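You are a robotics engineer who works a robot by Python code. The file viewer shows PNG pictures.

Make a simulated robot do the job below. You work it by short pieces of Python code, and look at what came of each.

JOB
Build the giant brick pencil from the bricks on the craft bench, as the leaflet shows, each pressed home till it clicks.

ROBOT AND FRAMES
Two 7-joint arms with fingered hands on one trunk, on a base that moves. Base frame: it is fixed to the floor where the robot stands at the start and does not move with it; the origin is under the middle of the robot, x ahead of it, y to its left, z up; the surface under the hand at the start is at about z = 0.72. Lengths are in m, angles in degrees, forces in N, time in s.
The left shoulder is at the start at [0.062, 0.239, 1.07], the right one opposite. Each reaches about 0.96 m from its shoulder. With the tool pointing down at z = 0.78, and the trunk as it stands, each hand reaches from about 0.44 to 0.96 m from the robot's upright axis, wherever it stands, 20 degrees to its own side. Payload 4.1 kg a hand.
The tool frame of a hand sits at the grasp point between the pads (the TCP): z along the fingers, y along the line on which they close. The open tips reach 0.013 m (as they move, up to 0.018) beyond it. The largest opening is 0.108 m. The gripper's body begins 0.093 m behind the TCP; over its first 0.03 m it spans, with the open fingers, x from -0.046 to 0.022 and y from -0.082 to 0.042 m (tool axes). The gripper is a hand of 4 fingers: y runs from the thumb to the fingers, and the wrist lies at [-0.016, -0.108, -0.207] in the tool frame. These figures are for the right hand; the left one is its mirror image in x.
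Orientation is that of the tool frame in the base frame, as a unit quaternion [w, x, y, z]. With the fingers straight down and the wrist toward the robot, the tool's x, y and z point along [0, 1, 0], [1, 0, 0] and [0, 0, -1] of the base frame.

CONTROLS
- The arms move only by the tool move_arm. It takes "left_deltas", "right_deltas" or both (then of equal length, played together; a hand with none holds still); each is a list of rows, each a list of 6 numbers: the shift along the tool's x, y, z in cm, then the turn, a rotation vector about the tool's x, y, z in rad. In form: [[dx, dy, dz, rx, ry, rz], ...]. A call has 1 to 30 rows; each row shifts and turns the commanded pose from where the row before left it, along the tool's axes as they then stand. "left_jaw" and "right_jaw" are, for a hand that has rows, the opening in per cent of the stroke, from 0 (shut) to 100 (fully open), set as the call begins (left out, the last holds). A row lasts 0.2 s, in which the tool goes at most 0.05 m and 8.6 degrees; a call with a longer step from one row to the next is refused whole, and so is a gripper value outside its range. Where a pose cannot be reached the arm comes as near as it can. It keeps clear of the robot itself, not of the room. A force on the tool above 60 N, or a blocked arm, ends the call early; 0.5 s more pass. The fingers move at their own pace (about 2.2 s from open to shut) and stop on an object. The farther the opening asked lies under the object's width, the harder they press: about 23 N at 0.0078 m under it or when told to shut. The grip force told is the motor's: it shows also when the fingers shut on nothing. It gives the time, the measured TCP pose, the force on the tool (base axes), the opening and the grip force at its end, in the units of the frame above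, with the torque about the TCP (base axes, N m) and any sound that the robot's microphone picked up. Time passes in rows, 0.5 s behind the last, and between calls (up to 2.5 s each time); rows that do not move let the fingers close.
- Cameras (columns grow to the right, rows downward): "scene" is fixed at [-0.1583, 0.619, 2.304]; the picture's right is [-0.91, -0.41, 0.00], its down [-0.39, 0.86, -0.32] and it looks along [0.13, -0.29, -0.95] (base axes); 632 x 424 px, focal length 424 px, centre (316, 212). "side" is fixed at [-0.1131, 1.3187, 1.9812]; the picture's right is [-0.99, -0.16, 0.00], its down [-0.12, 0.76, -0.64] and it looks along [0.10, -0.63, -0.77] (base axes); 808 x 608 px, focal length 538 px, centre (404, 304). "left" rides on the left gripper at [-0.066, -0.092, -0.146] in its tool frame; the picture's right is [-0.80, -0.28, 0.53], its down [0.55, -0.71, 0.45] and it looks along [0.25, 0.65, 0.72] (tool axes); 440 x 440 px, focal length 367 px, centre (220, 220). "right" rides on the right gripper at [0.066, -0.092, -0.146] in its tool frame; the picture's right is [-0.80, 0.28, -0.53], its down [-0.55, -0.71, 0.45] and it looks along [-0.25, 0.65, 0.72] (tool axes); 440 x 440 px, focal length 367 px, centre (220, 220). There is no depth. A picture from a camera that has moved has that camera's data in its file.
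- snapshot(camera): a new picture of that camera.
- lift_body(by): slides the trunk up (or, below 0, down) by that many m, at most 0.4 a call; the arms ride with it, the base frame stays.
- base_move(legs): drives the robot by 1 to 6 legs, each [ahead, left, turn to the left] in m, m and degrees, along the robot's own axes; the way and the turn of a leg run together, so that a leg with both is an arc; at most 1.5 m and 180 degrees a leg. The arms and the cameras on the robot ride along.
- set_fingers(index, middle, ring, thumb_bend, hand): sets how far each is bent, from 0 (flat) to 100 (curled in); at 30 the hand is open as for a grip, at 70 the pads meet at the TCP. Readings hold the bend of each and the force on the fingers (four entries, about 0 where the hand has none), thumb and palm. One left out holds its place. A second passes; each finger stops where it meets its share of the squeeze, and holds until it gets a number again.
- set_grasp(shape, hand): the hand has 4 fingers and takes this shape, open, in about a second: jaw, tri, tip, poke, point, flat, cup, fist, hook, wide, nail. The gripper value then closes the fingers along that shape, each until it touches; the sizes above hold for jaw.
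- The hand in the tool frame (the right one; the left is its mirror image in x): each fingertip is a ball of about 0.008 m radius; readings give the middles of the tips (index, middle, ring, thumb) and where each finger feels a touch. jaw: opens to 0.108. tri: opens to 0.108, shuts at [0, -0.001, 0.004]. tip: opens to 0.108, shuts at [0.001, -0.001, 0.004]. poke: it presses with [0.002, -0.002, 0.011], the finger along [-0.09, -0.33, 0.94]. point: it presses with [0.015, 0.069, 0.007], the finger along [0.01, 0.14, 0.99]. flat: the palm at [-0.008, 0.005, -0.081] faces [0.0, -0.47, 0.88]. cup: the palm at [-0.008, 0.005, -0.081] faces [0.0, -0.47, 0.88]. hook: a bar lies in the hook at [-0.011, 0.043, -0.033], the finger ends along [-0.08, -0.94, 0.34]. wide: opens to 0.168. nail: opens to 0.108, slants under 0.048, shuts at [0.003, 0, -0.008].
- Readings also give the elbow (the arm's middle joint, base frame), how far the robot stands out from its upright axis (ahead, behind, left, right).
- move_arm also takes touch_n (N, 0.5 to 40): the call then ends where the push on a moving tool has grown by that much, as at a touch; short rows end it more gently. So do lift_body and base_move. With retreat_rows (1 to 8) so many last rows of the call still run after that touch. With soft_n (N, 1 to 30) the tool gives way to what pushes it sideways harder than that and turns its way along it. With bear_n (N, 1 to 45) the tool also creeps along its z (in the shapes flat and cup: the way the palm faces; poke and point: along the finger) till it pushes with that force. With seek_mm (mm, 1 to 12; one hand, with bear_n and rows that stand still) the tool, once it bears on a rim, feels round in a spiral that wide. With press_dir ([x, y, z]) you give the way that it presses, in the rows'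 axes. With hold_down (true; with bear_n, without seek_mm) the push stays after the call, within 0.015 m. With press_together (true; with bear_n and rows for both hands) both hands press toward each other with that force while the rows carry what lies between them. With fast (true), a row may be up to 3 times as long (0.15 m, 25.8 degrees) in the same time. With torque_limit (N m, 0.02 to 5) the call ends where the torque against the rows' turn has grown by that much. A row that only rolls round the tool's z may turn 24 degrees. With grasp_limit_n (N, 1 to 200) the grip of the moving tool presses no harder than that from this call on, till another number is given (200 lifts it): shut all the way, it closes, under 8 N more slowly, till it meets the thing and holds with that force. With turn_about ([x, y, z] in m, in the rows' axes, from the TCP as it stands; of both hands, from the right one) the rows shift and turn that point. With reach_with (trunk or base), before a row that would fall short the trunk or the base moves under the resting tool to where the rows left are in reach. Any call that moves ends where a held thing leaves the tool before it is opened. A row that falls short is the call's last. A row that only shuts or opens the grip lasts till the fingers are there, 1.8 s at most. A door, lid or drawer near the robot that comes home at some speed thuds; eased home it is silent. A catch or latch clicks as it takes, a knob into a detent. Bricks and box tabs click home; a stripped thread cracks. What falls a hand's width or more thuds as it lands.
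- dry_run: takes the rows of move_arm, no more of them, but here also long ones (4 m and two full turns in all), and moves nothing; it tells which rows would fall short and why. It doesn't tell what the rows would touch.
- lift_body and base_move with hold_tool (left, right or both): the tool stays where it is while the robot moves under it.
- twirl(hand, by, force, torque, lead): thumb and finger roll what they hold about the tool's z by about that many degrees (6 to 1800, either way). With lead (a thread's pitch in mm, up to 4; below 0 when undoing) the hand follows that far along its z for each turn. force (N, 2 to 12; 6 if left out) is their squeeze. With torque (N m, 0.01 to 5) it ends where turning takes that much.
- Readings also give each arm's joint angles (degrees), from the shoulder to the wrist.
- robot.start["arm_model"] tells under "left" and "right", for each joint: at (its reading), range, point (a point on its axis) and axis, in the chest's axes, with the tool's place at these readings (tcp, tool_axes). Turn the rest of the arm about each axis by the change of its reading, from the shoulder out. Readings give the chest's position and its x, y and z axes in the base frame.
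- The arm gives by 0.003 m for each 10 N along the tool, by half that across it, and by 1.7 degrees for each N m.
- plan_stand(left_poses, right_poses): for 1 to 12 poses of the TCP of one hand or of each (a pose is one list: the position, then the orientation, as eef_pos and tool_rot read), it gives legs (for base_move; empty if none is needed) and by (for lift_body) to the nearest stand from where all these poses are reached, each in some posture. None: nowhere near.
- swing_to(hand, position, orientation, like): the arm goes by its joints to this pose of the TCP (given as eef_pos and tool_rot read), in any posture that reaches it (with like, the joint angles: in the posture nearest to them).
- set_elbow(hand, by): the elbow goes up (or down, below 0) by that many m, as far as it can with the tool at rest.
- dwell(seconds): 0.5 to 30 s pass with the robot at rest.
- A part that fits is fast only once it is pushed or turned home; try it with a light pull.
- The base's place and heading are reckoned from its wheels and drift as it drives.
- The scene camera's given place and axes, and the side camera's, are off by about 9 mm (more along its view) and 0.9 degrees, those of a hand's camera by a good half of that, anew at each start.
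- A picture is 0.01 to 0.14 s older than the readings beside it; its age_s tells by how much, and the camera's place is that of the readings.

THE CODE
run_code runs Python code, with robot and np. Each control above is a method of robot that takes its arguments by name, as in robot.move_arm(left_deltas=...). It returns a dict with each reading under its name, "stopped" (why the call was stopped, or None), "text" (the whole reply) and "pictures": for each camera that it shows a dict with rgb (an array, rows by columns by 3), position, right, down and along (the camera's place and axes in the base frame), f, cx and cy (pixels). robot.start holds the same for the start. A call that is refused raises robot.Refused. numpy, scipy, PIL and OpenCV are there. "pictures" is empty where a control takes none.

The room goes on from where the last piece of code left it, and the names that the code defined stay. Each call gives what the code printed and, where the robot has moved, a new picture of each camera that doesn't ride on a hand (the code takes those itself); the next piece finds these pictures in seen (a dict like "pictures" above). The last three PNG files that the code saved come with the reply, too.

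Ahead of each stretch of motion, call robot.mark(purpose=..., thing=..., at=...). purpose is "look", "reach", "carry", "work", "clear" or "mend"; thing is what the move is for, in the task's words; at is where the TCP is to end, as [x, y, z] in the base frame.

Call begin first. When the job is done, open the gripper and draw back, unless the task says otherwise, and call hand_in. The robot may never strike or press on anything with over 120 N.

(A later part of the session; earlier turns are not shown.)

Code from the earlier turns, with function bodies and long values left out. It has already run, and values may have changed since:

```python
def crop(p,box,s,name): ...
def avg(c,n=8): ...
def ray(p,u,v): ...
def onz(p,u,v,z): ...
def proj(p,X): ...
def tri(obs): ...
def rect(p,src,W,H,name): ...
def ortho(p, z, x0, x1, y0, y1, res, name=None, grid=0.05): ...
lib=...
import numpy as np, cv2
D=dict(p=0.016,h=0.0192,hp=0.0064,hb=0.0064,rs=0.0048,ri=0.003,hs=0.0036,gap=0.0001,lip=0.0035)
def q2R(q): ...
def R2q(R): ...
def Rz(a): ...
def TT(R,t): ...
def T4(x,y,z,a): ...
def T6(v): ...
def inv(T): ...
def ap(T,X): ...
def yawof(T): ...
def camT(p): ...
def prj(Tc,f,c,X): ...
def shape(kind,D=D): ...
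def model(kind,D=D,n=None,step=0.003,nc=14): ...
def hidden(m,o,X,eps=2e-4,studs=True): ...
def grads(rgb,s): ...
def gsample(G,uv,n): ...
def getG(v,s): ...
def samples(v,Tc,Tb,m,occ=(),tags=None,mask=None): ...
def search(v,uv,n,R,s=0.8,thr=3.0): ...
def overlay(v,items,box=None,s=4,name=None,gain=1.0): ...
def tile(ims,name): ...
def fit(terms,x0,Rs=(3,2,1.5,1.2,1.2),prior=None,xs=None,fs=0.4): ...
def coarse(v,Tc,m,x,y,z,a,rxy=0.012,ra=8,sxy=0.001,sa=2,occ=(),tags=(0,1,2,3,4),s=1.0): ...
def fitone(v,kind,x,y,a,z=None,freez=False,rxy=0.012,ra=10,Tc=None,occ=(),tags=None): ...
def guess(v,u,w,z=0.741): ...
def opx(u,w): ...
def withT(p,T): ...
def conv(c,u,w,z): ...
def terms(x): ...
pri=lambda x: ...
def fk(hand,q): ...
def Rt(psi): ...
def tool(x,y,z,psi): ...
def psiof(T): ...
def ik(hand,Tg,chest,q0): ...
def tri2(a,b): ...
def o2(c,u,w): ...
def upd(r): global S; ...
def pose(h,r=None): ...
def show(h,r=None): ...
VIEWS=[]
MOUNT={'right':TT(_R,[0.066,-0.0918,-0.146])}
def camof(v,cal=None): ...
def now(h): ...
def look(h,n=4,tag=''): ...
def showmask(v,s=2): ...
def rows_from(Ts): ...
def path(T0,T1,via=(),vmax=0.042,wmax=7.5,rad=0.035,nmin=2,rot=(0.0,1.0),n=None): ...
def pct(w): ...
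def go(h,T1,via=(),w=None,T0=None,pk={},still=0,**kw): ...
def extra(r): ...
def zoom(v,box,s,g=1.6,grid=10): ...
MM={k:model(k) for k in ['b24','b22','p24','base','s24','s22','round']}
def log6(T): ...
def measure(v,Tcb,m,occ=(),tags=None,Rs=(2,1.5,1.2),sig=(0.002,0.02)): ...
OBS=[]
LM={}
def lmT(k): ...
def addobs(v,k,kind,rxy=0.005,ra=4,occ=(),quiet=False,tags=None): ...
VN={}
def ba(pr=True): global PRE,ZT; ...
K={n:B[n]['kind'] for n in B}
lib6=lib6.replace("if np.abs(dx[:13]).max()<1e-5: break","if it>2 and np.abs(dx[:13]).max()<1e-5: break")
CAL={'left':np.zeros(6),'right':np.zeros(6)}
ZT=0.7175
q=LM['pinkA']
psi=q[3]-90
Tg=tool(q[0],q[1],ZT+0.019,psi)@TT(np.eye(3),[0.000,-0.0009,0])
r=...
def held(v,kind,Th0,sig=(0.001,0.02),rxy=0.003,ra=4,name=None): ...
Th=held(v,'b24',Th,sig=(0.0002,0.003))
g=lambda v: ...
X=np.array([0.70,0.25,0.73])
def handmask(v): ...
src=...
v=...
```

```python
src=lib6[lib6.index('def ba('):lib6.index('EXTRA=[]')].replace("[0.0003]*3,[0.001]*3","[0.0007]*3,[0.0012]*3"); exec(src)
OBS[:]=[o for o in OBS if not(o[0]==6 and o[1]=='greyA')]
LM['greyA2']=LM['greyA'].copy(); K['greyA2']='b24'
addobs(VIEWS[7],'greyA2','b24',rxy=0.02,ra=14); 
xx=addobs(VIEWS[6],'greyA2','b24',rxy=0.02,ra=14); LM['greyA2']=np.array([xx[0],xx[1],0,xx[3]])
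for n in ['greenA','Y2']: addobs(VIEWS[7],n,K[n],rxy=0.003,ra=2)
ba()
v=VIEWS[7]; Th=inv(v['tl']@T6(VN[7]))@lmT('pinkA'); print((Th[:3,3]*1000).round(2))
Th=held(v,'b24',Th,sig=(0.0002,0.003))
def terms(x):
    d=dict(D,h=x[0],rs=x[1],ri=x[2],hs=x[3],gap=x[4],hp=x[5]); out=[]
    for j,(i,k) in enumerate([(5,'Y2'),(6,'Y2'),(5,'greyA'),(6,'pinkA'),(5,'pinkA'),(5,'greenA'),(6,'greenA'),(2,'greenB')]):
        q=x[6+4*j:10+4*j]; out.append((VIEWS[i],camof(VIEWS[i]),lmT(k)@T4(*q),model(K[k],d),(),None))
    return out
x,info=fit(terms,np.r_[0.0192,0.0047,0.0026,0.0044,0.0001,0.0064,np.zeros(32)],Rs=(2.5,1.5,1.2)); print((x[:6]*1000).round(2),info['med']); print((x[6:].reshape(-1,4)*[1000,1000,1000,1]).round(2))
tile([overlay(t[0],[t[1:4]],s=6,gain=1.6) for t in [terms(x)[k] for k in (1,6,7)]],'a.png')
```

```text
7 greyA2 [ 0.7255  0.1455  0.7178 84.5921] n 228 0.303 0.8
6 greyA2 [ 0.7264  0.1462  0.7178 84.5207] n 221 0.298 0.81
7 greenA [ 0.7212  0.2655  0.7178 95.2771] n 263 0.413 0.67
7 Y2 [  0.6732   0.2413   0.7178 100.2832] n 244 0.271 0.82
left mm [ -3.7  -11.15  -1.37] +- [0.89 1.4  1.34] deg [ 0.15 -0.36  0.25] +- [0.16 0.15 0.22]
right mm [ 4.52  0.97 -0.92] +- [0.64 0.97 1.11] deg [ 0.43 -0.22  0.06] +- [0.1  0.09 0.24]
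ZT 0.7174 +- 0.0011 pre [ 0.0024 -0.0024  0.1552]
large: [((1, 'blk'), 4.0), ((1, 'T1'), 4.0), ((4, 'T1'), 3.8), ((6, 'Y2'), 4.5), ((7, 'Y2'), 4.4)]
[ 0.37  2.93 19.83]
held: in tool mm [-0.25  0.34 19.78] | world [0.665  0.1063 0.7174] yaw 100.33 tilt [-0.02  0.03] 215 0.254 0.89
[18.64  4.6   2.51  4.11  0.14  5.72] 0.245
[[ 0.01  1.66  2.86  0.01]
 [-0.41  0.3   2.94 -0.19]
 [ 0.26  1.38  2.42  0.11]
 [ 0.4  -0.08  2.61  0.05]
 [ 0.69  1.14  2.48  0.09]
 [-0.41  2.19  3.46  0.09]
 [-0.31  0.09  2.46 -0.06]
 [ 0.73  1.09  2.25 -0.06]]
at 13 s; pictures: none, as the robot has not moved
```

```python
D.update(rs=0.0046,ri=0.0025,hs=0.0042)
def mk():
    global MM
    MM={k:model(k) for k in ['b24','b22','p24','base','s24','s22','round']}
    for m in MM.values(): m['P'][m['tag']==1,2]+=0.0005
mk()
def remeasure():
    for j,(i,k,ms) in enumerate(OBS): OBS[j]=(i,k,measure(VIEWS[i],ms['T'],MM[K[k]],Rs=(1.5,1.2)))
remeasure(); ba()
v=VIEWS[7]; Th=inv(v['tl']@T6(VN[7]))@lmT('pinkA'); Th=held(v,'b24',Th,sig=(0.0002,0.003))
HB=0.0064;HH=0.0192
LM['base']=np.array([0.5772,0.2445,0,5.5]);K['base']='base'
Tt=lmT('base')@T4(0,-0.016,HB+0.014,180)   # the brick's pose at the hover
Tg=Tt@inv(Th); Tg=tool(*Tg[:3,3],psiof(Tg)); print(Tg[:3,3],psiof(Tg))
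robot.mark(purpose='carry',thing='first pink brick',at=list(Tg[:3,3]))
T0=now('right')
r=go('right',Tg,via=[T0[:3,3]+[0,0,0.05],Tg[:3,3]+[0,0,0.03]],pk=dict(rot=(0.14,0.93),rad=0.025))
print(r['right_fingertips'],r['right_finger forces'],r['right_joint angles'])
v=look('right',6,'hover place pinkA'); showmask(v,3).save('a.png')
```

```text
left mm [ -3.39 -10.93  -0.92] +- [0.89 1.41 1.34] deg [-0.01 -0.42  0.41] +- [0.16 0.15 0.22]
right mm [ 4.6   0.82 -1.05] +- [0.64 0.97 1.1 ] deg [ 0.38 -0.28  0.03] +- [0.1  0.08 0.24]
ZT 0.7185 +- 0.0011 pre [ 0.002  -0.0021  0.154 ]
large: [((1, 'blk'), 5.6), ((1, 'T1'), 3.9), ((4, 'Y2'), 3.5)]
held: in tool mm [ 0.15 -0.37 18.7 ] | world [0.6642 0.1066 0.7185] yaw 100.43 tilt [0.03 0.05] 210 0.241 0.87
[0.57885167 0.22888235 0.75756093] 98.34338815546211
right rows 14 t 16.7 pos [0.5801 0.2314 0.7594] err mm [1.3 2.5 1.9] psi 98.16 tilt [-0.38 -0.14] F [0.1, -0.1, 0.7] w 0.0245 grip 22.8 stop None
   extra {'right_touch': [[0.0091, 0.0149, 0.0043], [-0.009, 0.0144, 0.0048], None, [-0.0013, -0.0169, 0.0033]], "right joints allow a turn about the tool's z of": [110.0, -170.0]}
[[0.0093, 0.0202, 0.0041], [-0.0092, 0.019, 0.0039], [-0.0271, -0.0044, -0.0705], [-0.0003, -0.0221, 0.0032]] [9.6, 11.8, 0.0, 0.0, 21.7, 0.1] [42.3, 54.3, -43.0, 122.0, 91.1, -71.5, -33.6]
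at 17 s; pictures: scene, side, a.png
```

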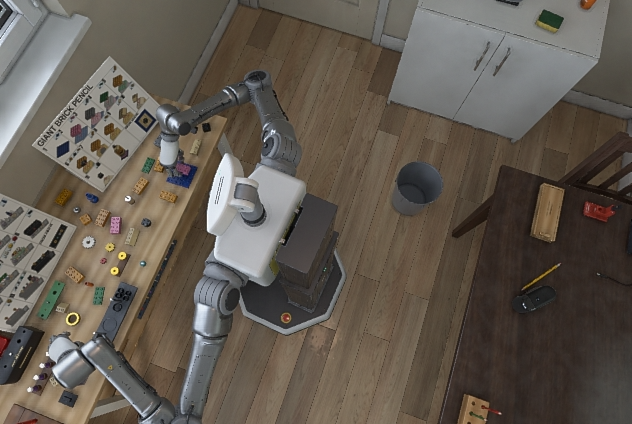

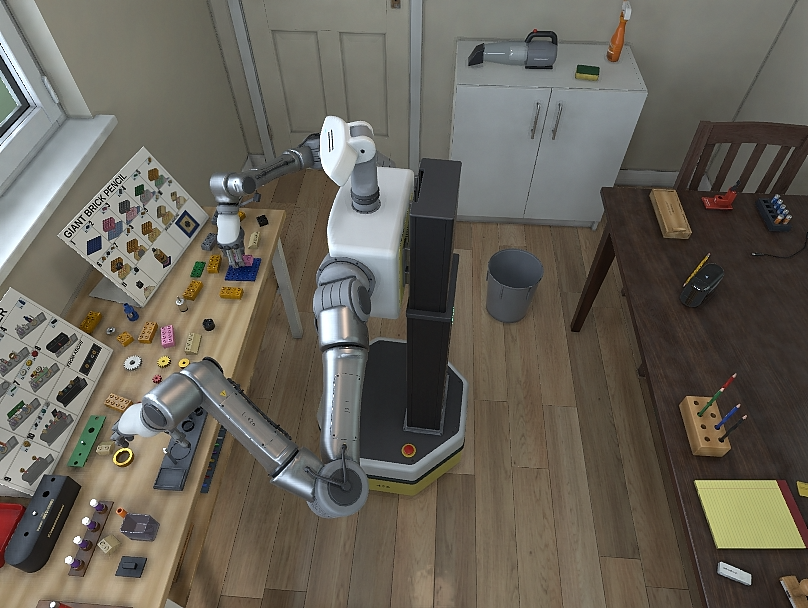

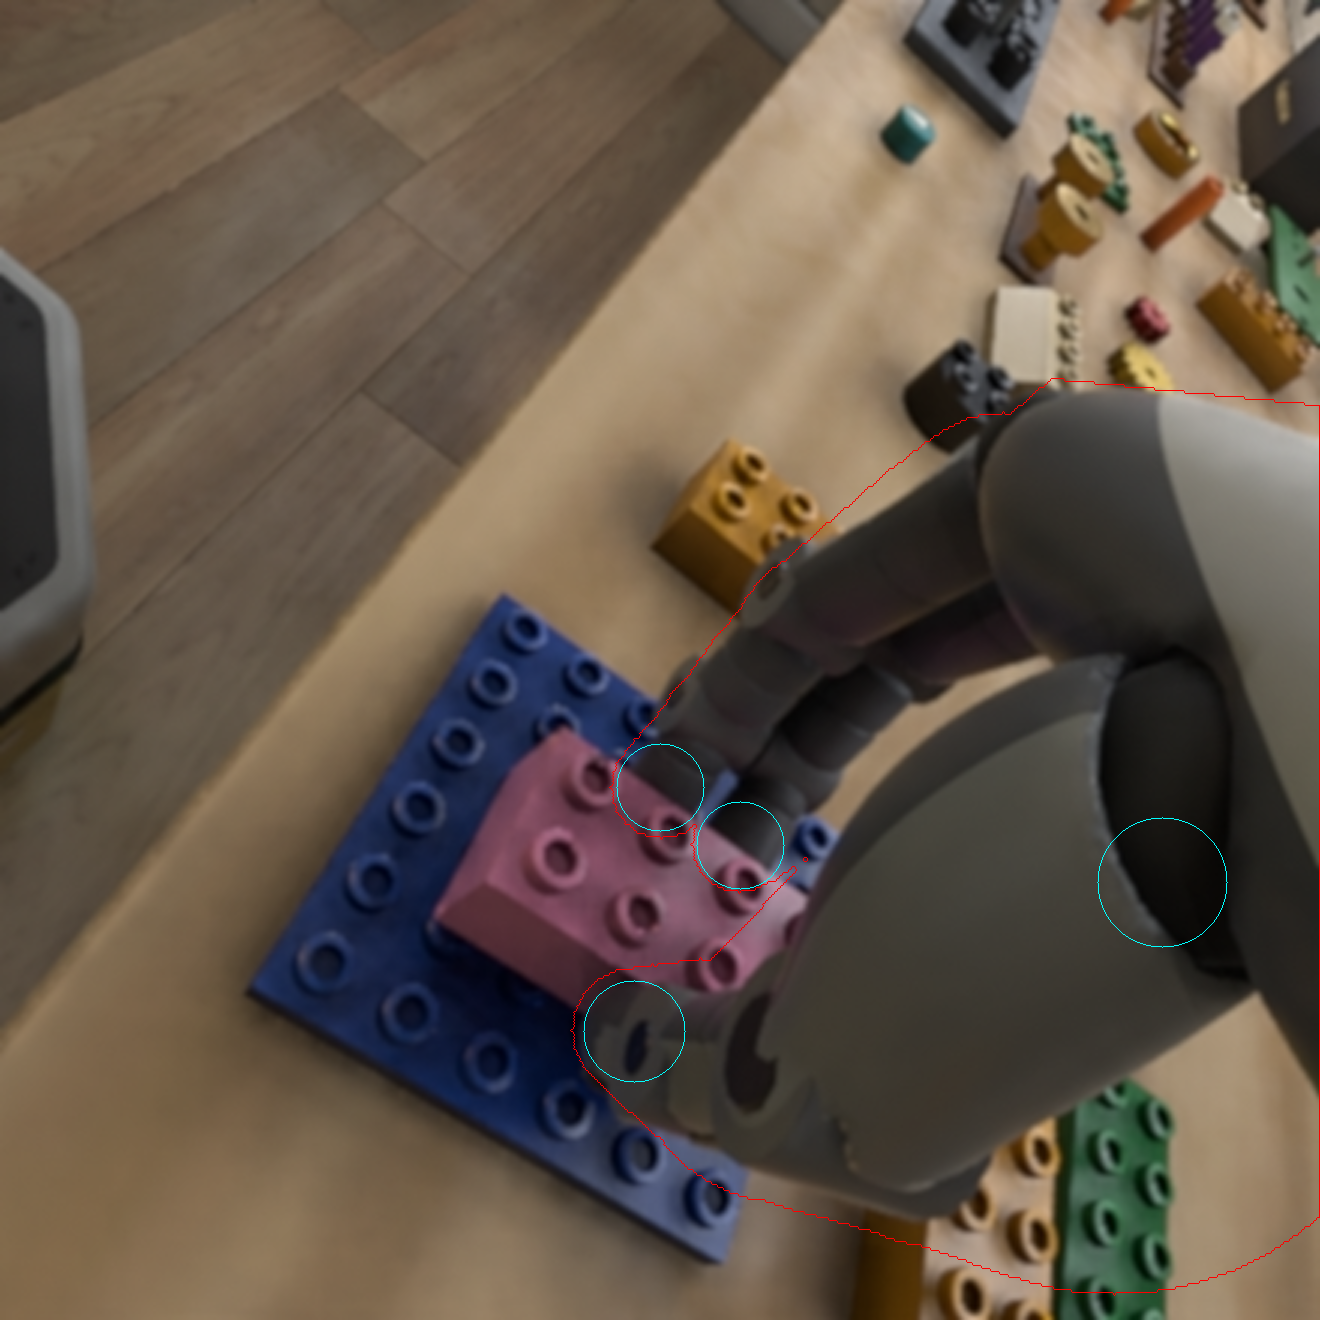

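```python
Th1=held(v,'b24',Th,sig=(0.001,0.03))
occ=[(MM['b24'],v['tl']@Th1)]
xx=addobs(v,'base','base',rxy=0.007,ra=3,occ=occ); LM['base'][[0,1,3]]=xx[[0,1,3]]
for n in ['Y4','T2','Y2','greenA']: addobs(v,n,K[n],rxy=0.005,ra=3)
addobs(VIEWS[4],'base','base',rxy=0.005,ra=1)
ba()
print(LM['base'])
Tc=camof(v)
def terms(x): return [(v,Tc,T4(*x[:4]),model('base',dict(D,hb=x[4])),occ,None)]
x,info=fit(terms,[*LM['base'][:2],ZT,LM['base'][3],0.0064],Rs=(3,2,1.2,1.2)); print(x.round(4),info['med'],info['inl'])
Th1=held(v,'b24',Th1,sig=(0.001,0.03))
overlay(v,[terms(x)[0][1:5],(Tc,v['tl']@Th1,MM['b24'])],s=6,name='a.png',gain=1.6)
```

```text
held: in tool mm [ 0.81 -1.44 17.66] | world [0.5794 0.2298 0.7418] yaw -173.72 tilt [0.93 0.88] 203 0.222 0.92
8 base [0.5777 0.2439 0.7185 5.8535] n 532 0.307 0.81
8 Y4 [0.5764 0.3514 0.7185 3.3271] n 146 0.334 0.8
8 T2 [  0.6156   0.548    0.7185 -79.884 ] n 114 0.315 0.76
8 Y2 [ 0.6745  0.2417  0.7185 99.1024] n 32 0.186 0.85
8 greenA [ 0.7213  0.266   0.7185 97.4153] n 12 0.214 0.75
4 base [0.5766 0.2432 0.7185 6.3463] n 97 0.236 0.88
left mm [-2.89 -9.84 -0.03] +- [0.71 1.12 1.05] deg [ 0.05 -0.71  0.4 ] +- [0.14 0.12 0.17]
right mm [ 4.44  1.05 -0.62] +- [0.33 0.47 0.6 ] deg [ 0.18 -0.35  0.  ] +- [0.07 0.07 0.15]
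ZT 0.7184 +- 0.0007 pre [ 0.0013 -0.0012  0.1222]
large: [((1, 'blk'), 5.7), ((1, 'T1'), 4.1), ((4, 'Y2'), 3.6), ((4, 'T1'), 3.6), ((8, 'base'), 4.3)]
[0.5774661  0.2436483  0.         5.84444735]
[5.7750e-01 2.4340e-01 7.2120e-01 5.8589e+00 5.2000e-03] 0.3 0.84
held: in tool mm [ 0.78 -1.62 17.54] | world [0.5795 0.2296 0.7419] yaw -173.7 tilt [0.71 1.09] 204 0.24 0.91
at 17 s; pictures: a.png
```

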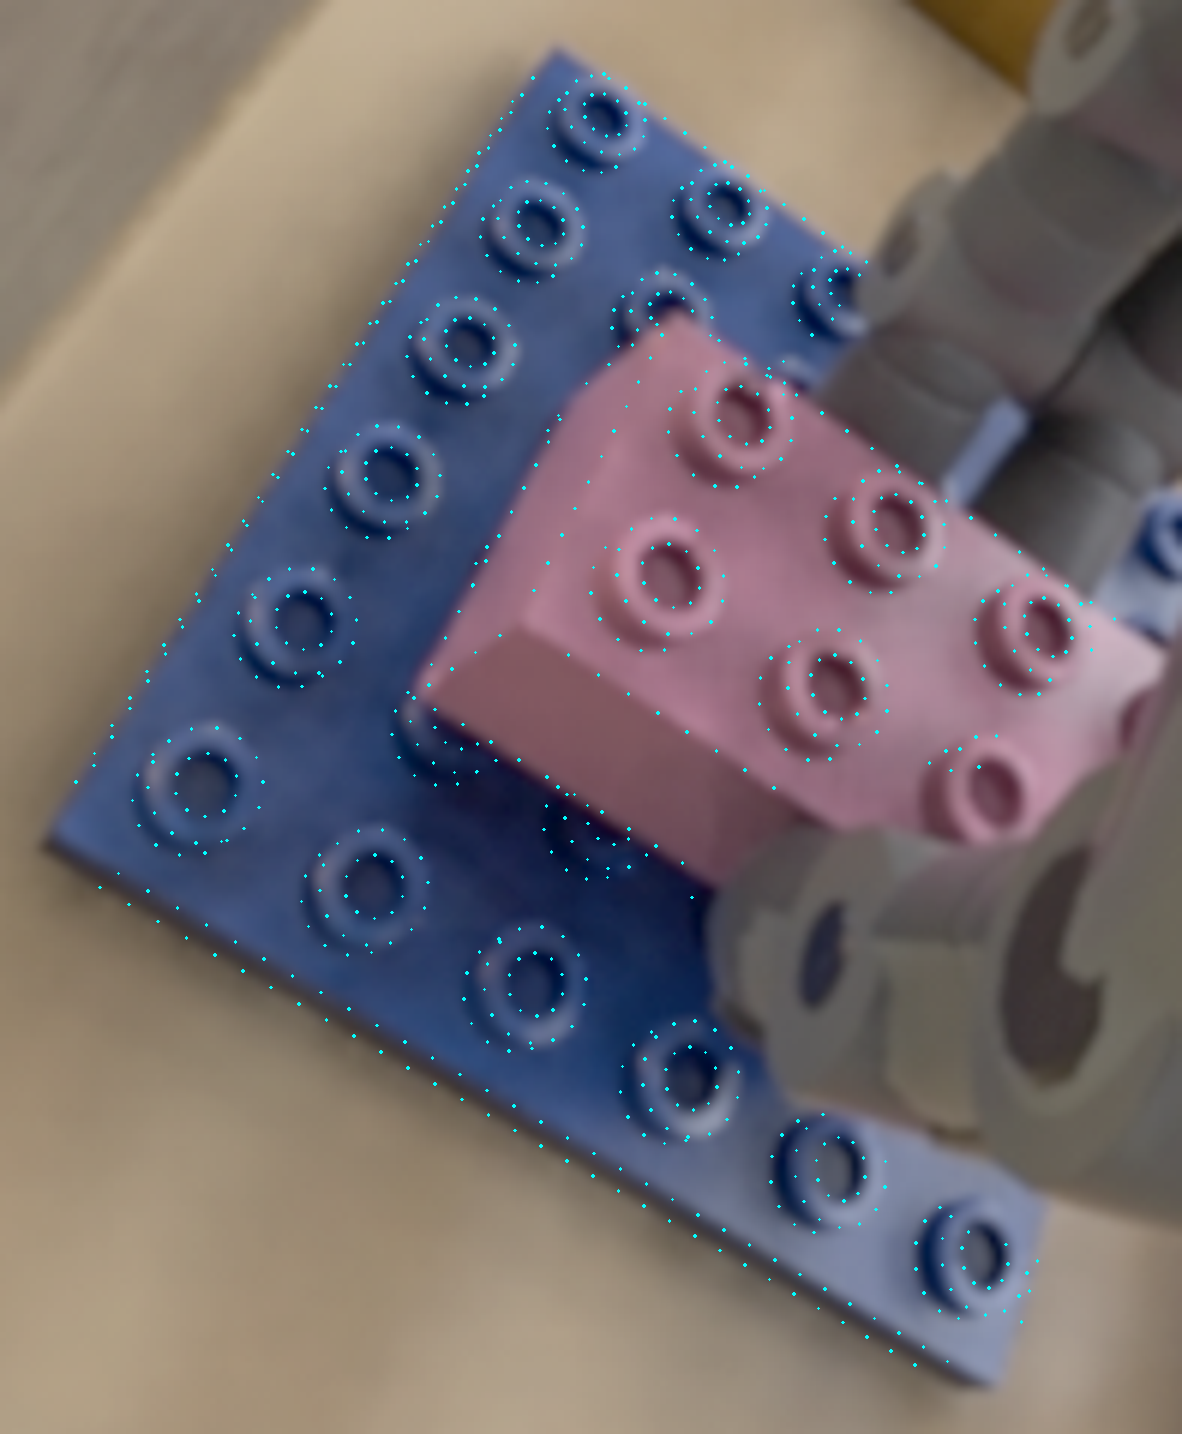

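```python
lib7=r'''
TOWER=[('base','base',np.eye(4))]   # name, kind, pose in the plate's frame
def towerfit(v,Tb0,occ=(),use=None,sz=0.001,st=0.003,rxy=0.002,Rs=(2,1.5,1.2,1.2),pivot=None):
    Tc=camof(v); items=[t for t in TOWER if use is None or t[0] in use]
    zt=max(t[2][2,3]+MM[t[1]]['h'] for t in items); Pv=T4(0,0,zt,0)
    def terms(q,Tb0):
        Tb=Tb0@Pv@T6(q)@inv(Pv)
        return [(v,Tc,Tb@t[2],MM[t[1]],list(occ)+[(MM[o[1]],Tb@o[2]) for o in TOWER if o[0]!=t[0] and o[2][2,3]>=t[2][2,3]-1e-4],(0,2,3,4,5) if t[1] in('base','p24') else None) for t in items]
    if rxy:
        G=getG(v,1.0); g=np.arange(-rxy,rxy+1e-9,0.0005); dx,dy=[a.ravel() for a in np.meshgrid(g,g)]; Xs=[];Ns=[]
        for (_,_,Tb,m,oc,tg) in terms(np.zeros(6),Tb0):
            i,uv,n=samples(v,Tc,Tb,m,oc,tg); Xs.append(ap(Tb,m['P'][i]));Ns.append(n)
        X=np.concatenate(Xs);n=np.concatenate(Ns); uv=prj(Tc,v['f'],(220,220),X[None]+np.stack([dx,dy,0*dx],1)[:,None,:])
        sc=np.sqrt(np.minimum(gsample(G,uv,np.broadcast_to(n,uv.shape)),25)).mean(1);k=sc.argmax(); Tb0=T4(dx[k],dy[k],0,0)@Tb0
    w=np.r_[1/0.003,1/0.003,1/sz,1/st,1/st,1/0.05]*0.8
    x,info=fit(lambda q:terms(q,Tb0),np.zeros(6),Rs=Rs,prior=lambda q:q*w,xs=[1e-3]*3+[1e-2]*3)
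    Tb=Tb0@Pv@T6(x)@inv(Pv); Tt=Tb@Pv
    print('tower top',Tt[:3,3].round(4),'dz mm',round(x[2]*1000,2),'yaw',round(yawof(Tb),2),'tilt',np.degrees(Tb[:2,2]).round(2),info['n'],info['med'],info['inl'])
    return Tb,[t[1:5] for t in terms(x,Tb0)]
def relerr(Tb,slot,Tw):
    E=inv(Tb@slot)@Tw; e=log6(E); print('brick vs its place: mm',(e[:3]*1000).round(2),'deg',np.degrees(e[3:]).round(2)); return e
def direct(h,Ts,w=None,still=0,**kw):
    rows=rows_from(Ts)+[[0.]*6]*still; a={h+'_deltas':rows}
    if w is not None: a[h+'_jaw']=pct(w)
    r=upd(robot.move_arm(**a,**kw)); T=now(h)
    print(f'{h} rows {len(rows)} t {r["time_s"]} pos',T[:3,3].round(4),'psi',round(psiof(T),2),'tilt',np.degrees(T[:2,2]).round(2),'F',r[h+'_ft_force'],'M',r[h+'_moment'],'w',r[h+'_gripper_width'],'stop',r['stopped']); extra(r); return r
def extra(r):
    ex={k:v for k,v in r.items() if k not in robot.start and 'joints allow' not in k}
    if ex: print('   extra',ex)
    ls=[l for l in r['text'].split('\n') if l.split(':')[0] not in r]
    if ls: print('   text',ls)
'''
open('lib7.py','w').write(lib7); exec(lib7)
Th=Th1; occ=[(MM['b24'],v['tl']@Th)]
Tb,its=towerfit(v,lmT('base'),occ)
slot=T4(0,-0.016,HB,180); e=relerr(Tb,slot,v['tl']@Th)
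Tg=Tb@slot@T4(0,0,0.0062,0)@inv(Th); print((log6(inv(v['tl'])@Tg)*[1e3,1e3,1e3,57.3,57.3,57.3]).round(2))
robot.mark(purpose='carry',thing='first pink brick',at=list(Tg[:3,3]))
r=direct('right',path(v['tl'],Tg,n=2))
v=look('right',8,'near place pinkA')
Th=held(v,'b24',Th,sig=(0.0007,0.02),rxy=0.001,ra=1); occ=[(MM['b24'],v['tl']@Th)]
Tb,its=towerfit(v,lmT('base'),occ); e=relerr(Tb,slot,v['tl']@Th)
overlay(v,its+[(camof(v),v['tl']@Th,MM['b24'])],s=6,name='a.png',gain=1.6)
```

```text
tower top [0.5774 0.2434 0.7265] dz mm 1.63 yaw 5.86 tilt [-0.07 -0.01] 472 0.299 0.84
brick vs its place: mm [-0.73 -2.11 15.4 ] deg [ 1.   -0.89  0.45]
[ 1.01 -2.36  9.18 -0.97 -0.93  0.44]
right rows 2 t 17.6 pos [0.5797 0.2298 0.7506] psi 97.57 tilt [0.8  1.08] F [0.3, -0.7, 0.9] M [0.02, 0.0, -0.02] w 0.0238 stop None
   extra {'right_touch': [[0.0086, 0.0153, 0.0049], [-0.0094, 0.0145, 0.0034], None, [-0.0013, -0.0166, 0.0031]]}
held: in tool mm [ 0.72 -1.8  17.62] | world [0.5794 0.2283 0.7329] yaw -174.05 tilt [-0.88 -0.04] 206 0.261 0.91
tower top [0.5775 0.2441 0.7269] dz mm 2.01 yaw 5.67 tilt [-0.04 -0.03] 407 0.356 0.81
brick vs its place: mm [-0.4  -0.08  6.05] deg [0.07 0.83 0.28]
at 18 s; pictures: scene, side, a.png
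```

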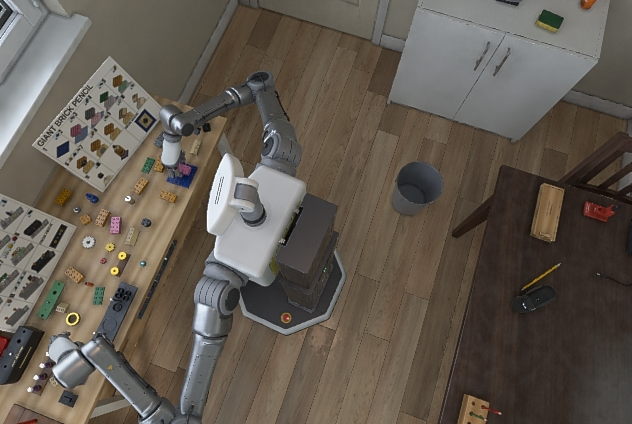

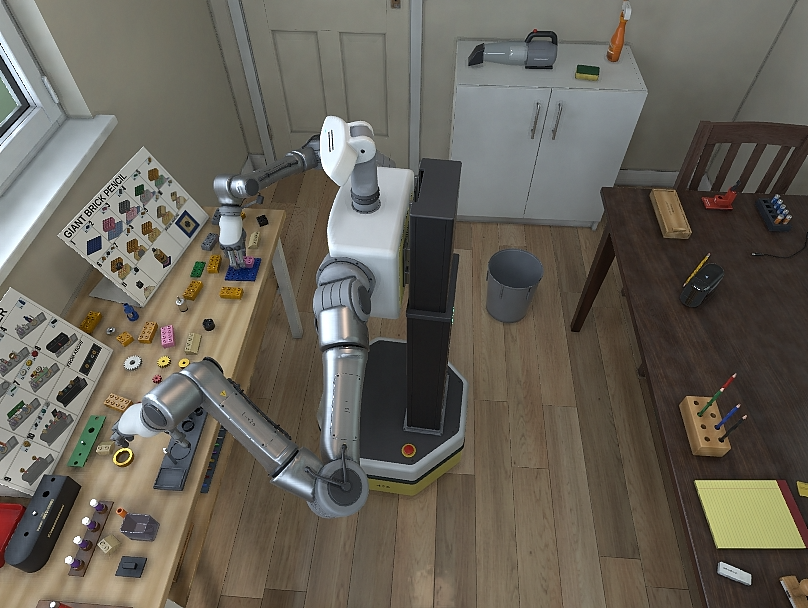

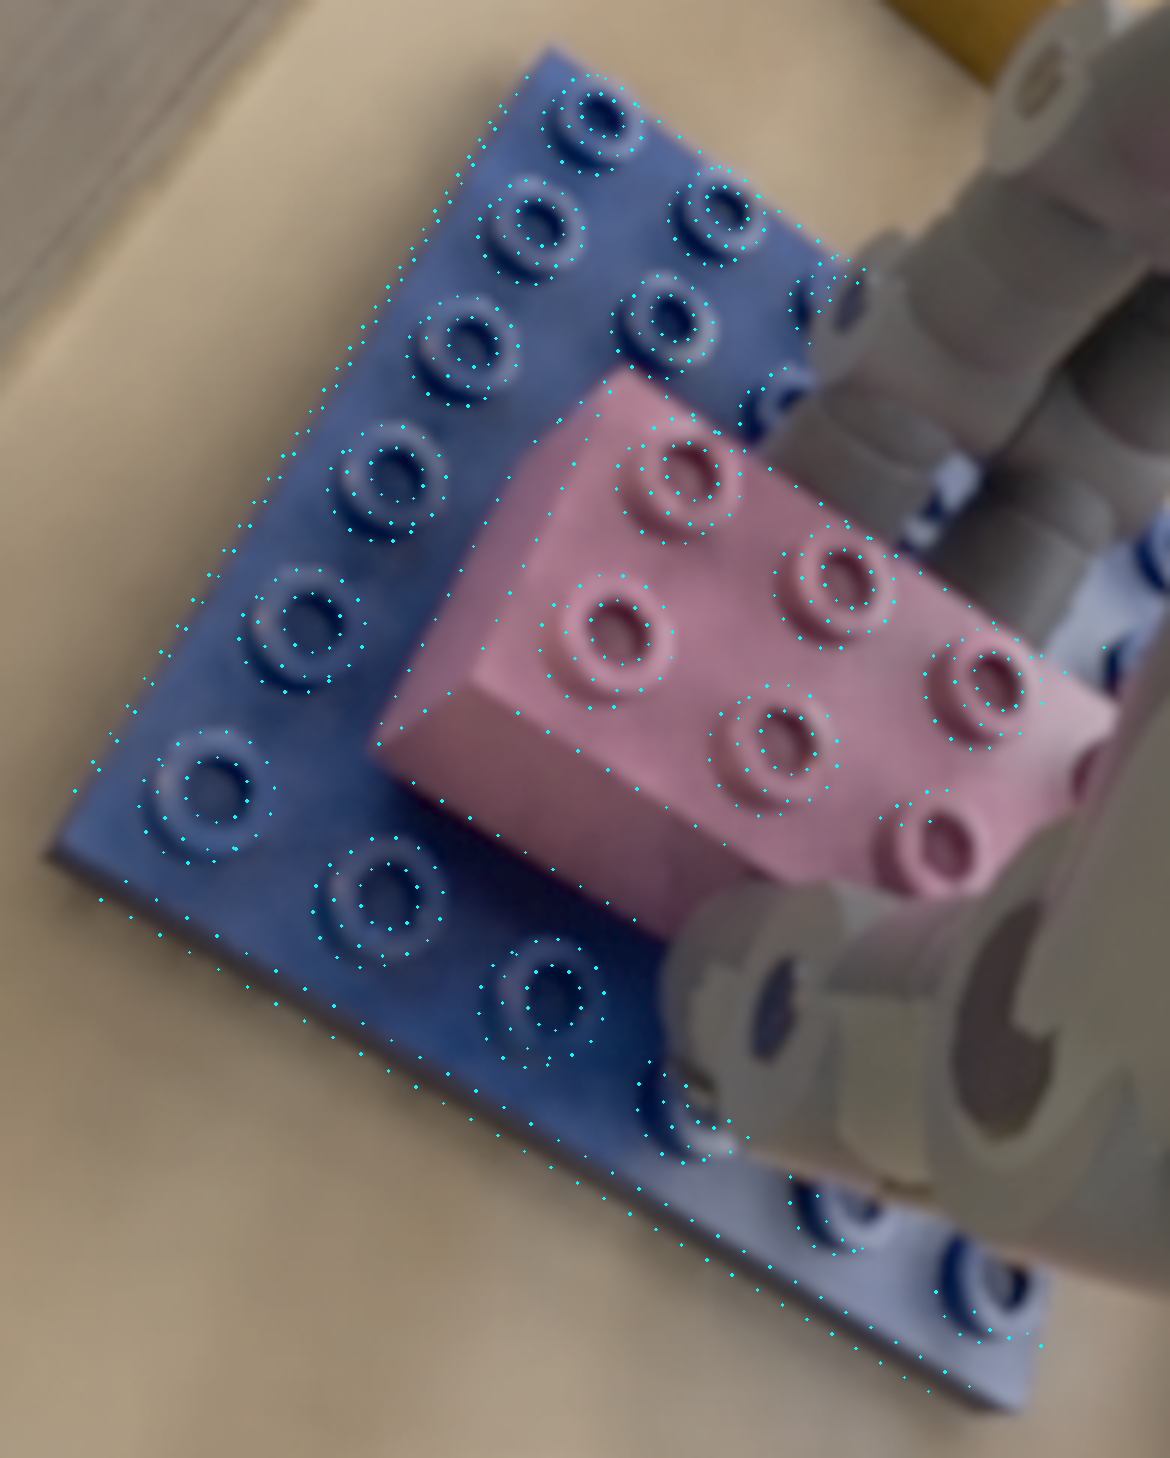

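```python
Tw=v['tl']@Th
Tgoal=Tb@slot@T6([0,0,0,0,np.radians(0.3),0])
Ts=[v['tl']]+[Tgoal@T4(0,0,z,0)@inv(Th) for z in (0.005,0.0035,0.002,0.0005,-0.001,-0.0025)]
robot.mark(purpose='work',thing='first pink brick',at=list((Tgoal@inv(Th))[:3,3]))
r=direct('right',Ts,touch_n=8)
print(r['right_fingertips'],r['right_finger forces'])
v=look('right',8,'touch pinkA')
Th=held(v,'b24',Th,sig=(0.0007,0.02),rxy=0.001,ra=1); occ=[(MM['b24'],v['tl']@Th)]
Tb,its=towerfit(v,Tb,occ); e=relerr(Tb,slot,v['tl']@Th)
overlay(v,its+[(camof(v),v['tl']@Th,MM['b24'])],s=6,name='a.png',gain=1.6)
```

```text
right rows 6 t 19.2 pos [0.5802 0.2301 0.7468] psi 97.64 tilt [0.18 1.  ] F [-0.1, -0.1, 0.3] M [-0.01, 0.0, 0.0] w 0.0236 stop stopped in row 5 (right hand): the force on the tool changed by as much as was asked; the commanded pose now lies on the row's line, as far along as the tool got
   extra {'right_touch': [[0.0093, 0.0152, 0.0036], [-0.0082, 0.014, 0.0038], None, [-0.0006, -0.0168, 0.0029]], 'stopped in row 5 (right hand)': "the force on the tool changed by as much as was asked; the commanded pose now lies on the row's line, as far along as the tool got"}
[[0.0101, 0.0192, 0.0037], [-0.0092, 0.019, 0.0039], [-0.0271, -0.0044, -0.0705], [-0.0003, -0.0221, 0.0032]] [9.9, 11.9, 0.0, 0.0, 21.8, 0.0]
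held: in tool mm [ 1.05 -1.86 17.73] | world [0.5794 0.2284 0.7291] yaw -173.2 tilt [0.29 0.27] 215 0.265 0.88
tower top [0.5777 0.2444 0.7259] dz mm -1.0 yaw 6.54 tilt [-0.15  0.03] 369 0.311 0.82
brick vs its place: mm [0.06 0.03 3.2 ] deg [ 0.18 -0.46  0.27]
at 19 s; pictures: scene, side, a.png
```

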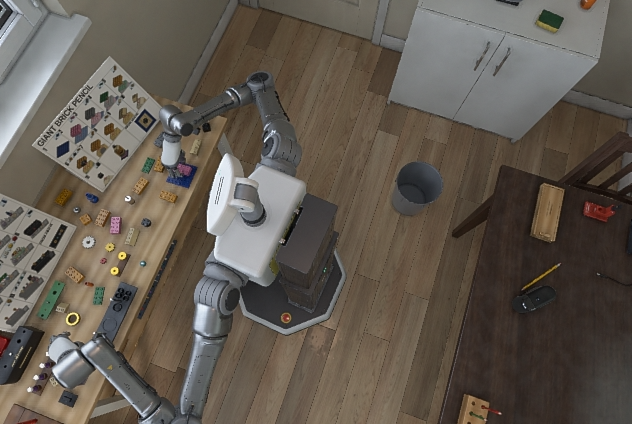

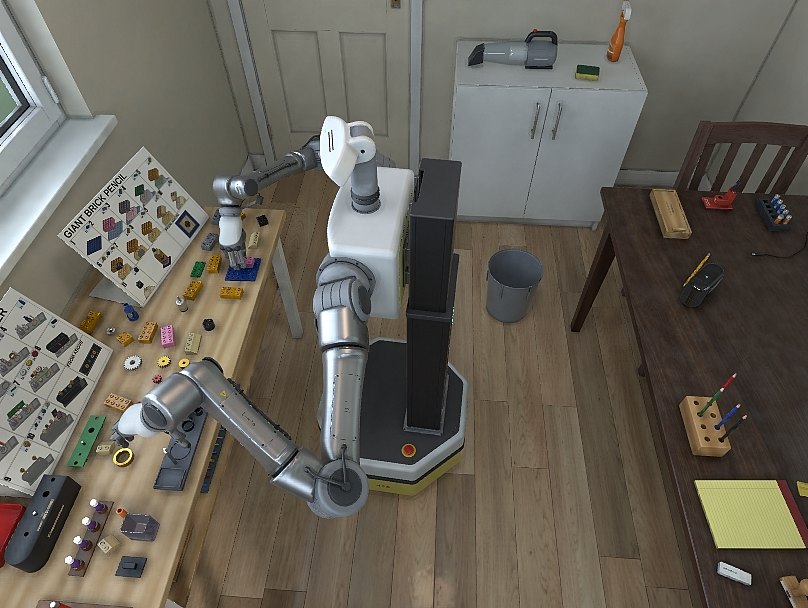

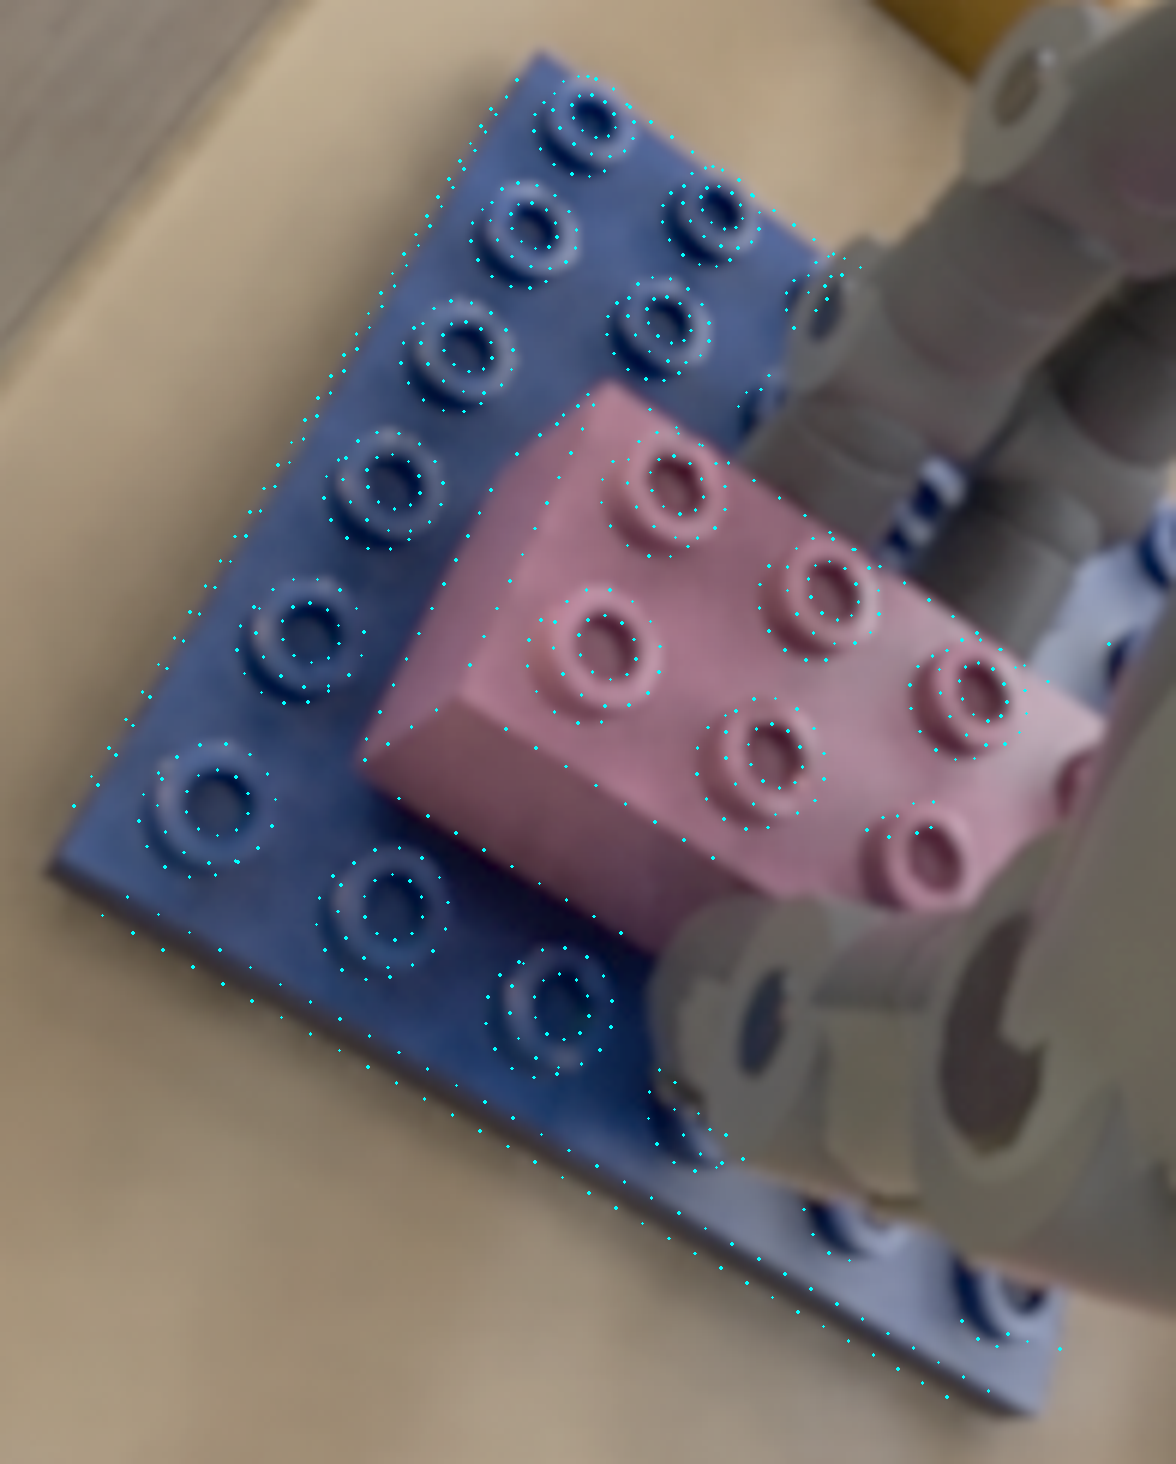

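```python
r=upd(robot.move_arm(right_deltas=[[0]*6]*7,bear_n=25)); show('right'); extra(r)
print(r['right_fingertips'],r['right_finger forces'])
v=look('right',8,'pressed pinkA')
Th=held(v,'b24',Th,sig=(0.002,0.02),rxy=0.002,ra=1); occ=[(MM['b24'],v['tl']@Th)]
Tb,its=towerfit(v,Tb,occ); e=relerr(Tb,slot,v['tl']@Th)
overlay(v,its+[(camof(v),v['tl']@Th,MM['b24'])],s=6,name='a.png',gain=1.6)
```

```text
right t 21.1 pos [0.579  0.2306 0.7432] psi 97.68 tilt [0.41 0.72] F [-4.9, -1.8, 25.0] M [-0.19, 0.06, 0.11] w 0.0244 grip 23.1 stopped None
   extra {'left_mean force': [-0.04, -0.23, -0.1], 'right_mean force': [-2.81, -1.67, 20.04], 'right_touch': [[0.0106, 0.0149, 0.0051], [-0.01, 0.0135, 0.0041], None, [-0.0014, -0.0198, 0.005]], "right joints allow a turn about the tool's z of": [110.0, -180.0]}
   extra {'left_mean force': [-0.04, -0.23, -0.1], 'right_mean force': [-2.81, -1.67, 20.04], 'right_touch': [[0.0106, 0.0149, 0.0051], [-0.01, 0.0135, 0.0041], None, [-0.0014, -0.0198, 0.005]]}
[[0.0089, 0.0188, 0.004], [-0.0102, 0.0194, 0.0047], [-0.0271, -0.0044, -0.0705], [-0.0011, -0.0237, 0.0032]] [12.4, 12.1, 0.0, 0.1, 32.1, 0.1]
held: in tool mm [ 0.86 -1.97 16.56] | world [0.5803 0.2278 0.7273] yaw -173.51 tilt [ 0.91 -0.02] 217 0.245 0.94
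tower top [0.5786 0.2435 0.7265] dz mm 0.61 yaw 6.1 tilt [-0.19  0.03] 367 0.289 0.84
brick vs its place: mm [ 0.03 -0.21  0.83] deg [-0.16 -1.1   0.39]
at 21 s; pictures: scene, side, a.png
```

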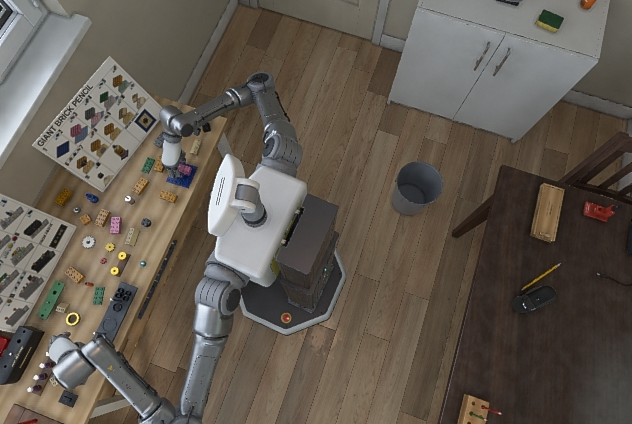

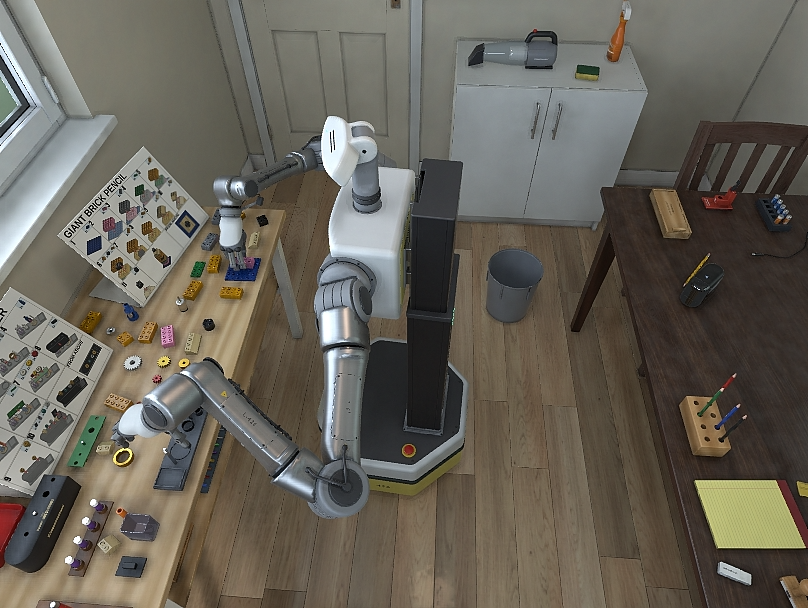

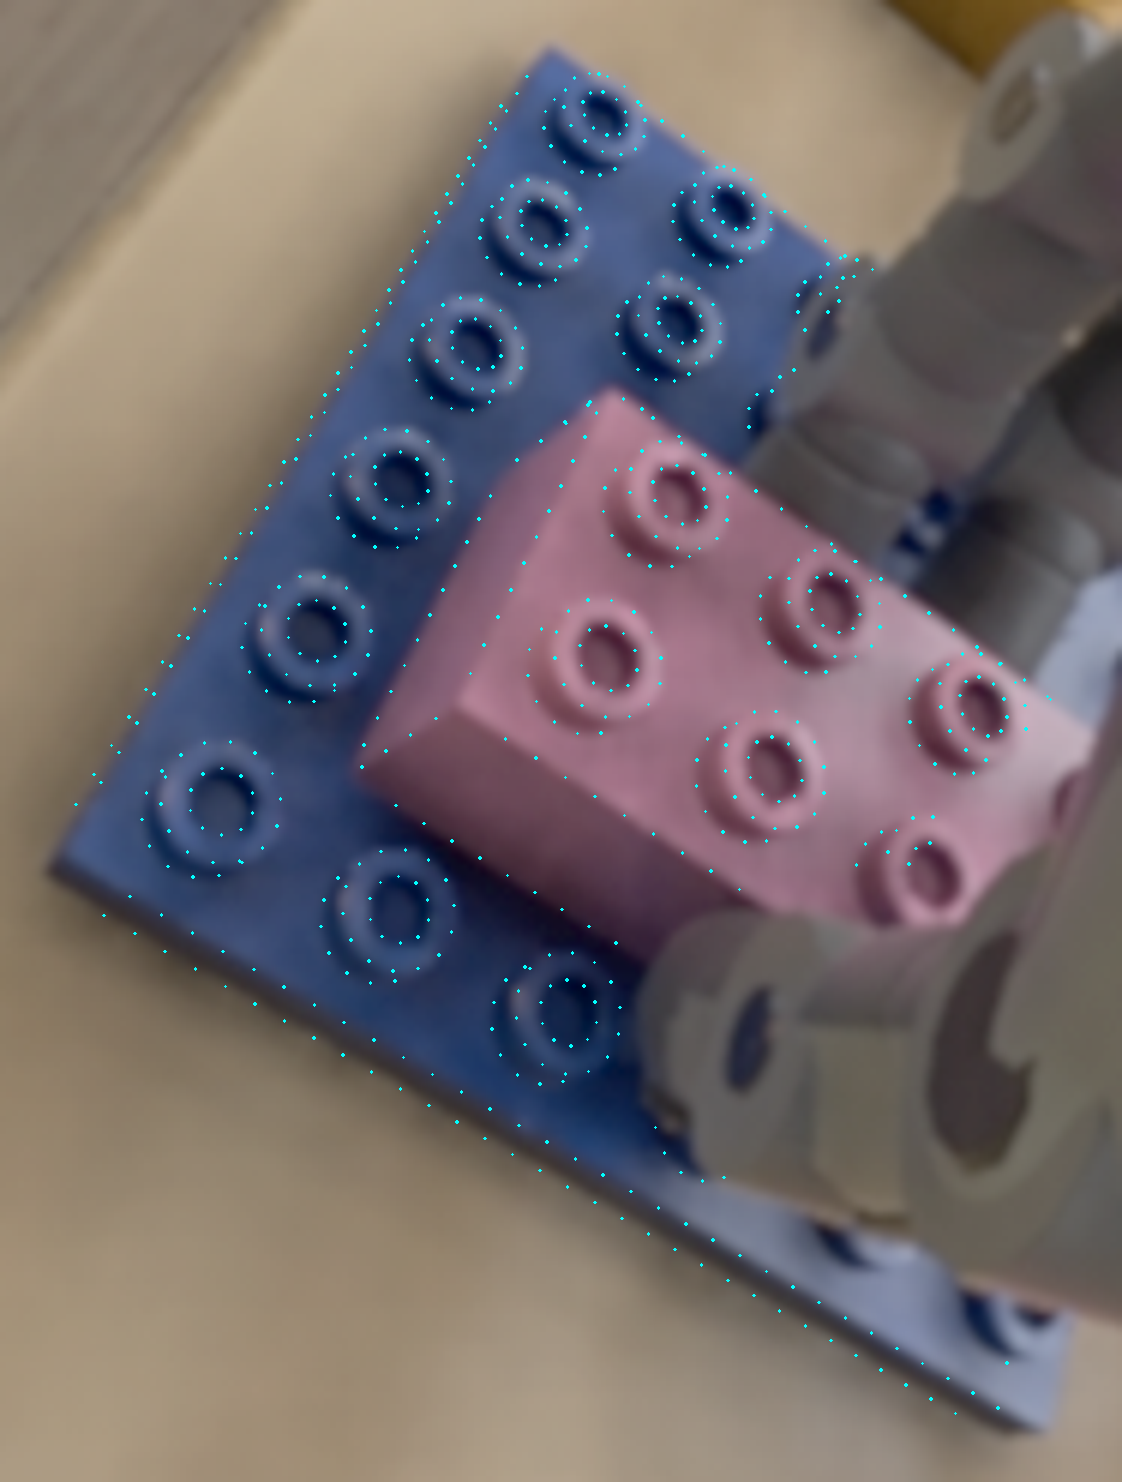

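```python
print(r['text'][-900:])
r=upd(robot.move_arm(right_deltas=[[0]*6]*5,bear_n=35)); show('right')
print(r['right_fingertips'],r['right_finger forces']); print(r['text'][-500:])
v=look('right',8,'pressed pinkA')
Th=held(v,'b24',Th,sig=(0.002,0.02),rxy=0.002,ra=1); occ=[(MM['b24'],v['tl']@Th)]
Tb,its=towerfit(v,Tb,occ); e=relerr(Tb,slot,v['tl']@Th)
overlay(v,its+[(camof(v),v['tl']@Th,MM['b24'])],s=6,name='a.png',gain=1.6)
```

```text
[-4.9, -1.8, 25.0]
right_mean force: [-2.81, -1.67, 20.04]
right_moment: [-0.19, 0.06, 0.11]
right_gripper_width: 0.0244
right_grip_force: 23.1
right_shape: tri
right_bend: [62.0, 62.0, 100.0, 58.0]
right_finger forces: [12.4, 12.1, 0.0, 0.1, 32.1, 0.1]
right_fingertips: [[0.0089, 0.0188, 0.004], [-0.0102, 0.0194, 0.0047], [-0.0271, -0.0044, -0.0705], [-0.0011, -0.0237, 0.0032]]
right_touch: [[0.0106, 0.0149, 0.0051], [-0.01, 0.0135, 0.0041], -, [-0.0014, -0.0198, 0.005]]
right_joint angles: [40.2, 54.1, -43.3, 121.3, 89.7, -69.7, -35.6]
right_elbow: [0.3839, -0.1368, 0.9166]
right joints allow a turn about the tool's z of: [110.0, -180.0]
trunk travel left (down, up): [-0.574, 0.366]
robot x, y, heading: [0.0688, 0.3696, 0.2]
stands out: [0.586, 0.289, 0.68, 0.586]
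chest position: [0.0722, 0.3714, 1.0678]
chest axes: [[1.0, 0.005, 0.0002], [-0.005, 1.0, -0.0014], [-0.0002, 0.0014, 1.0]]
right t 22.6 pos [0.579  0.2307 0.7431] psi 97.69 tilt [0.64 0.73] F [-4.7, -2.3, 36.3] M [-0.31, 0.09, 0.05] w 0.0245 grip 23.4 stopped None
   extra {'left_mean force': [-0.19, 0.11, 0.05], 'right_mean force': [-4.48, -3.43, 33.28], 'right_touch': [[0.0105, 0.0163, 0.0071], [-0.0099, 0.0137, 0.0032], None, [-0.0026, -0.0207, 0.0057]], "right joints allow a turn about the tool's z of": [120.0, -180.0]}
[[0.0089, 0.0188, 0.004], [-0.0102, 0.0194, 0.0047], [-0.0271, -0.0044, -0.0705], [-0.0011, -0.0237, 0.0032]] [17.3, 11.7, 0.1, 0.0, 38.7, 0.0]
05, 0.0163, 0.0071], [-0.0099, 0.0137, 0.0032], -, [-0.0026, -0.0207, 0.0057]]
right_joint angles: [40.2, 54.0, -43.4, 121.2, 89.5, -69.6, -35.6]
right_elbow: [0.382, -0.1343, 0.916]
right joints allow a turn about the tool's z of: [120.0, -180.0]
trunk travel left (down, up): [-0.574, 0.366]
robot x, y, heading: [0.0688, 0.3696, 0.2]
stands out: [0.585, 0.289, 0.68, 0.585]
chest position: [0.0696, 0.3709, 1.0686]
chest axes: [[1.0, 0.005, 0.0011], [-0.005, 1.0, -0.0015], [-0.0011, 0.0015, 1.0]]
held: in tool mm [ 0.89 -2.12 16.37] | world [0.5794 0.2289 0.7276] yaw -173.39 tilt [0.92 0.19] 217 0.241 0.91
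tower top [0.5777 0.2447 0.7268] dz mm 0.33 yaw 6.13 tilt [-0.23  0.06] 364 0.309 0.85
brick vs its place: mm [ 0.02 -0.17  0.78] deg [ 0.   -1.16  0.47]
at 23 s; pictures: scene, side, a.png
```

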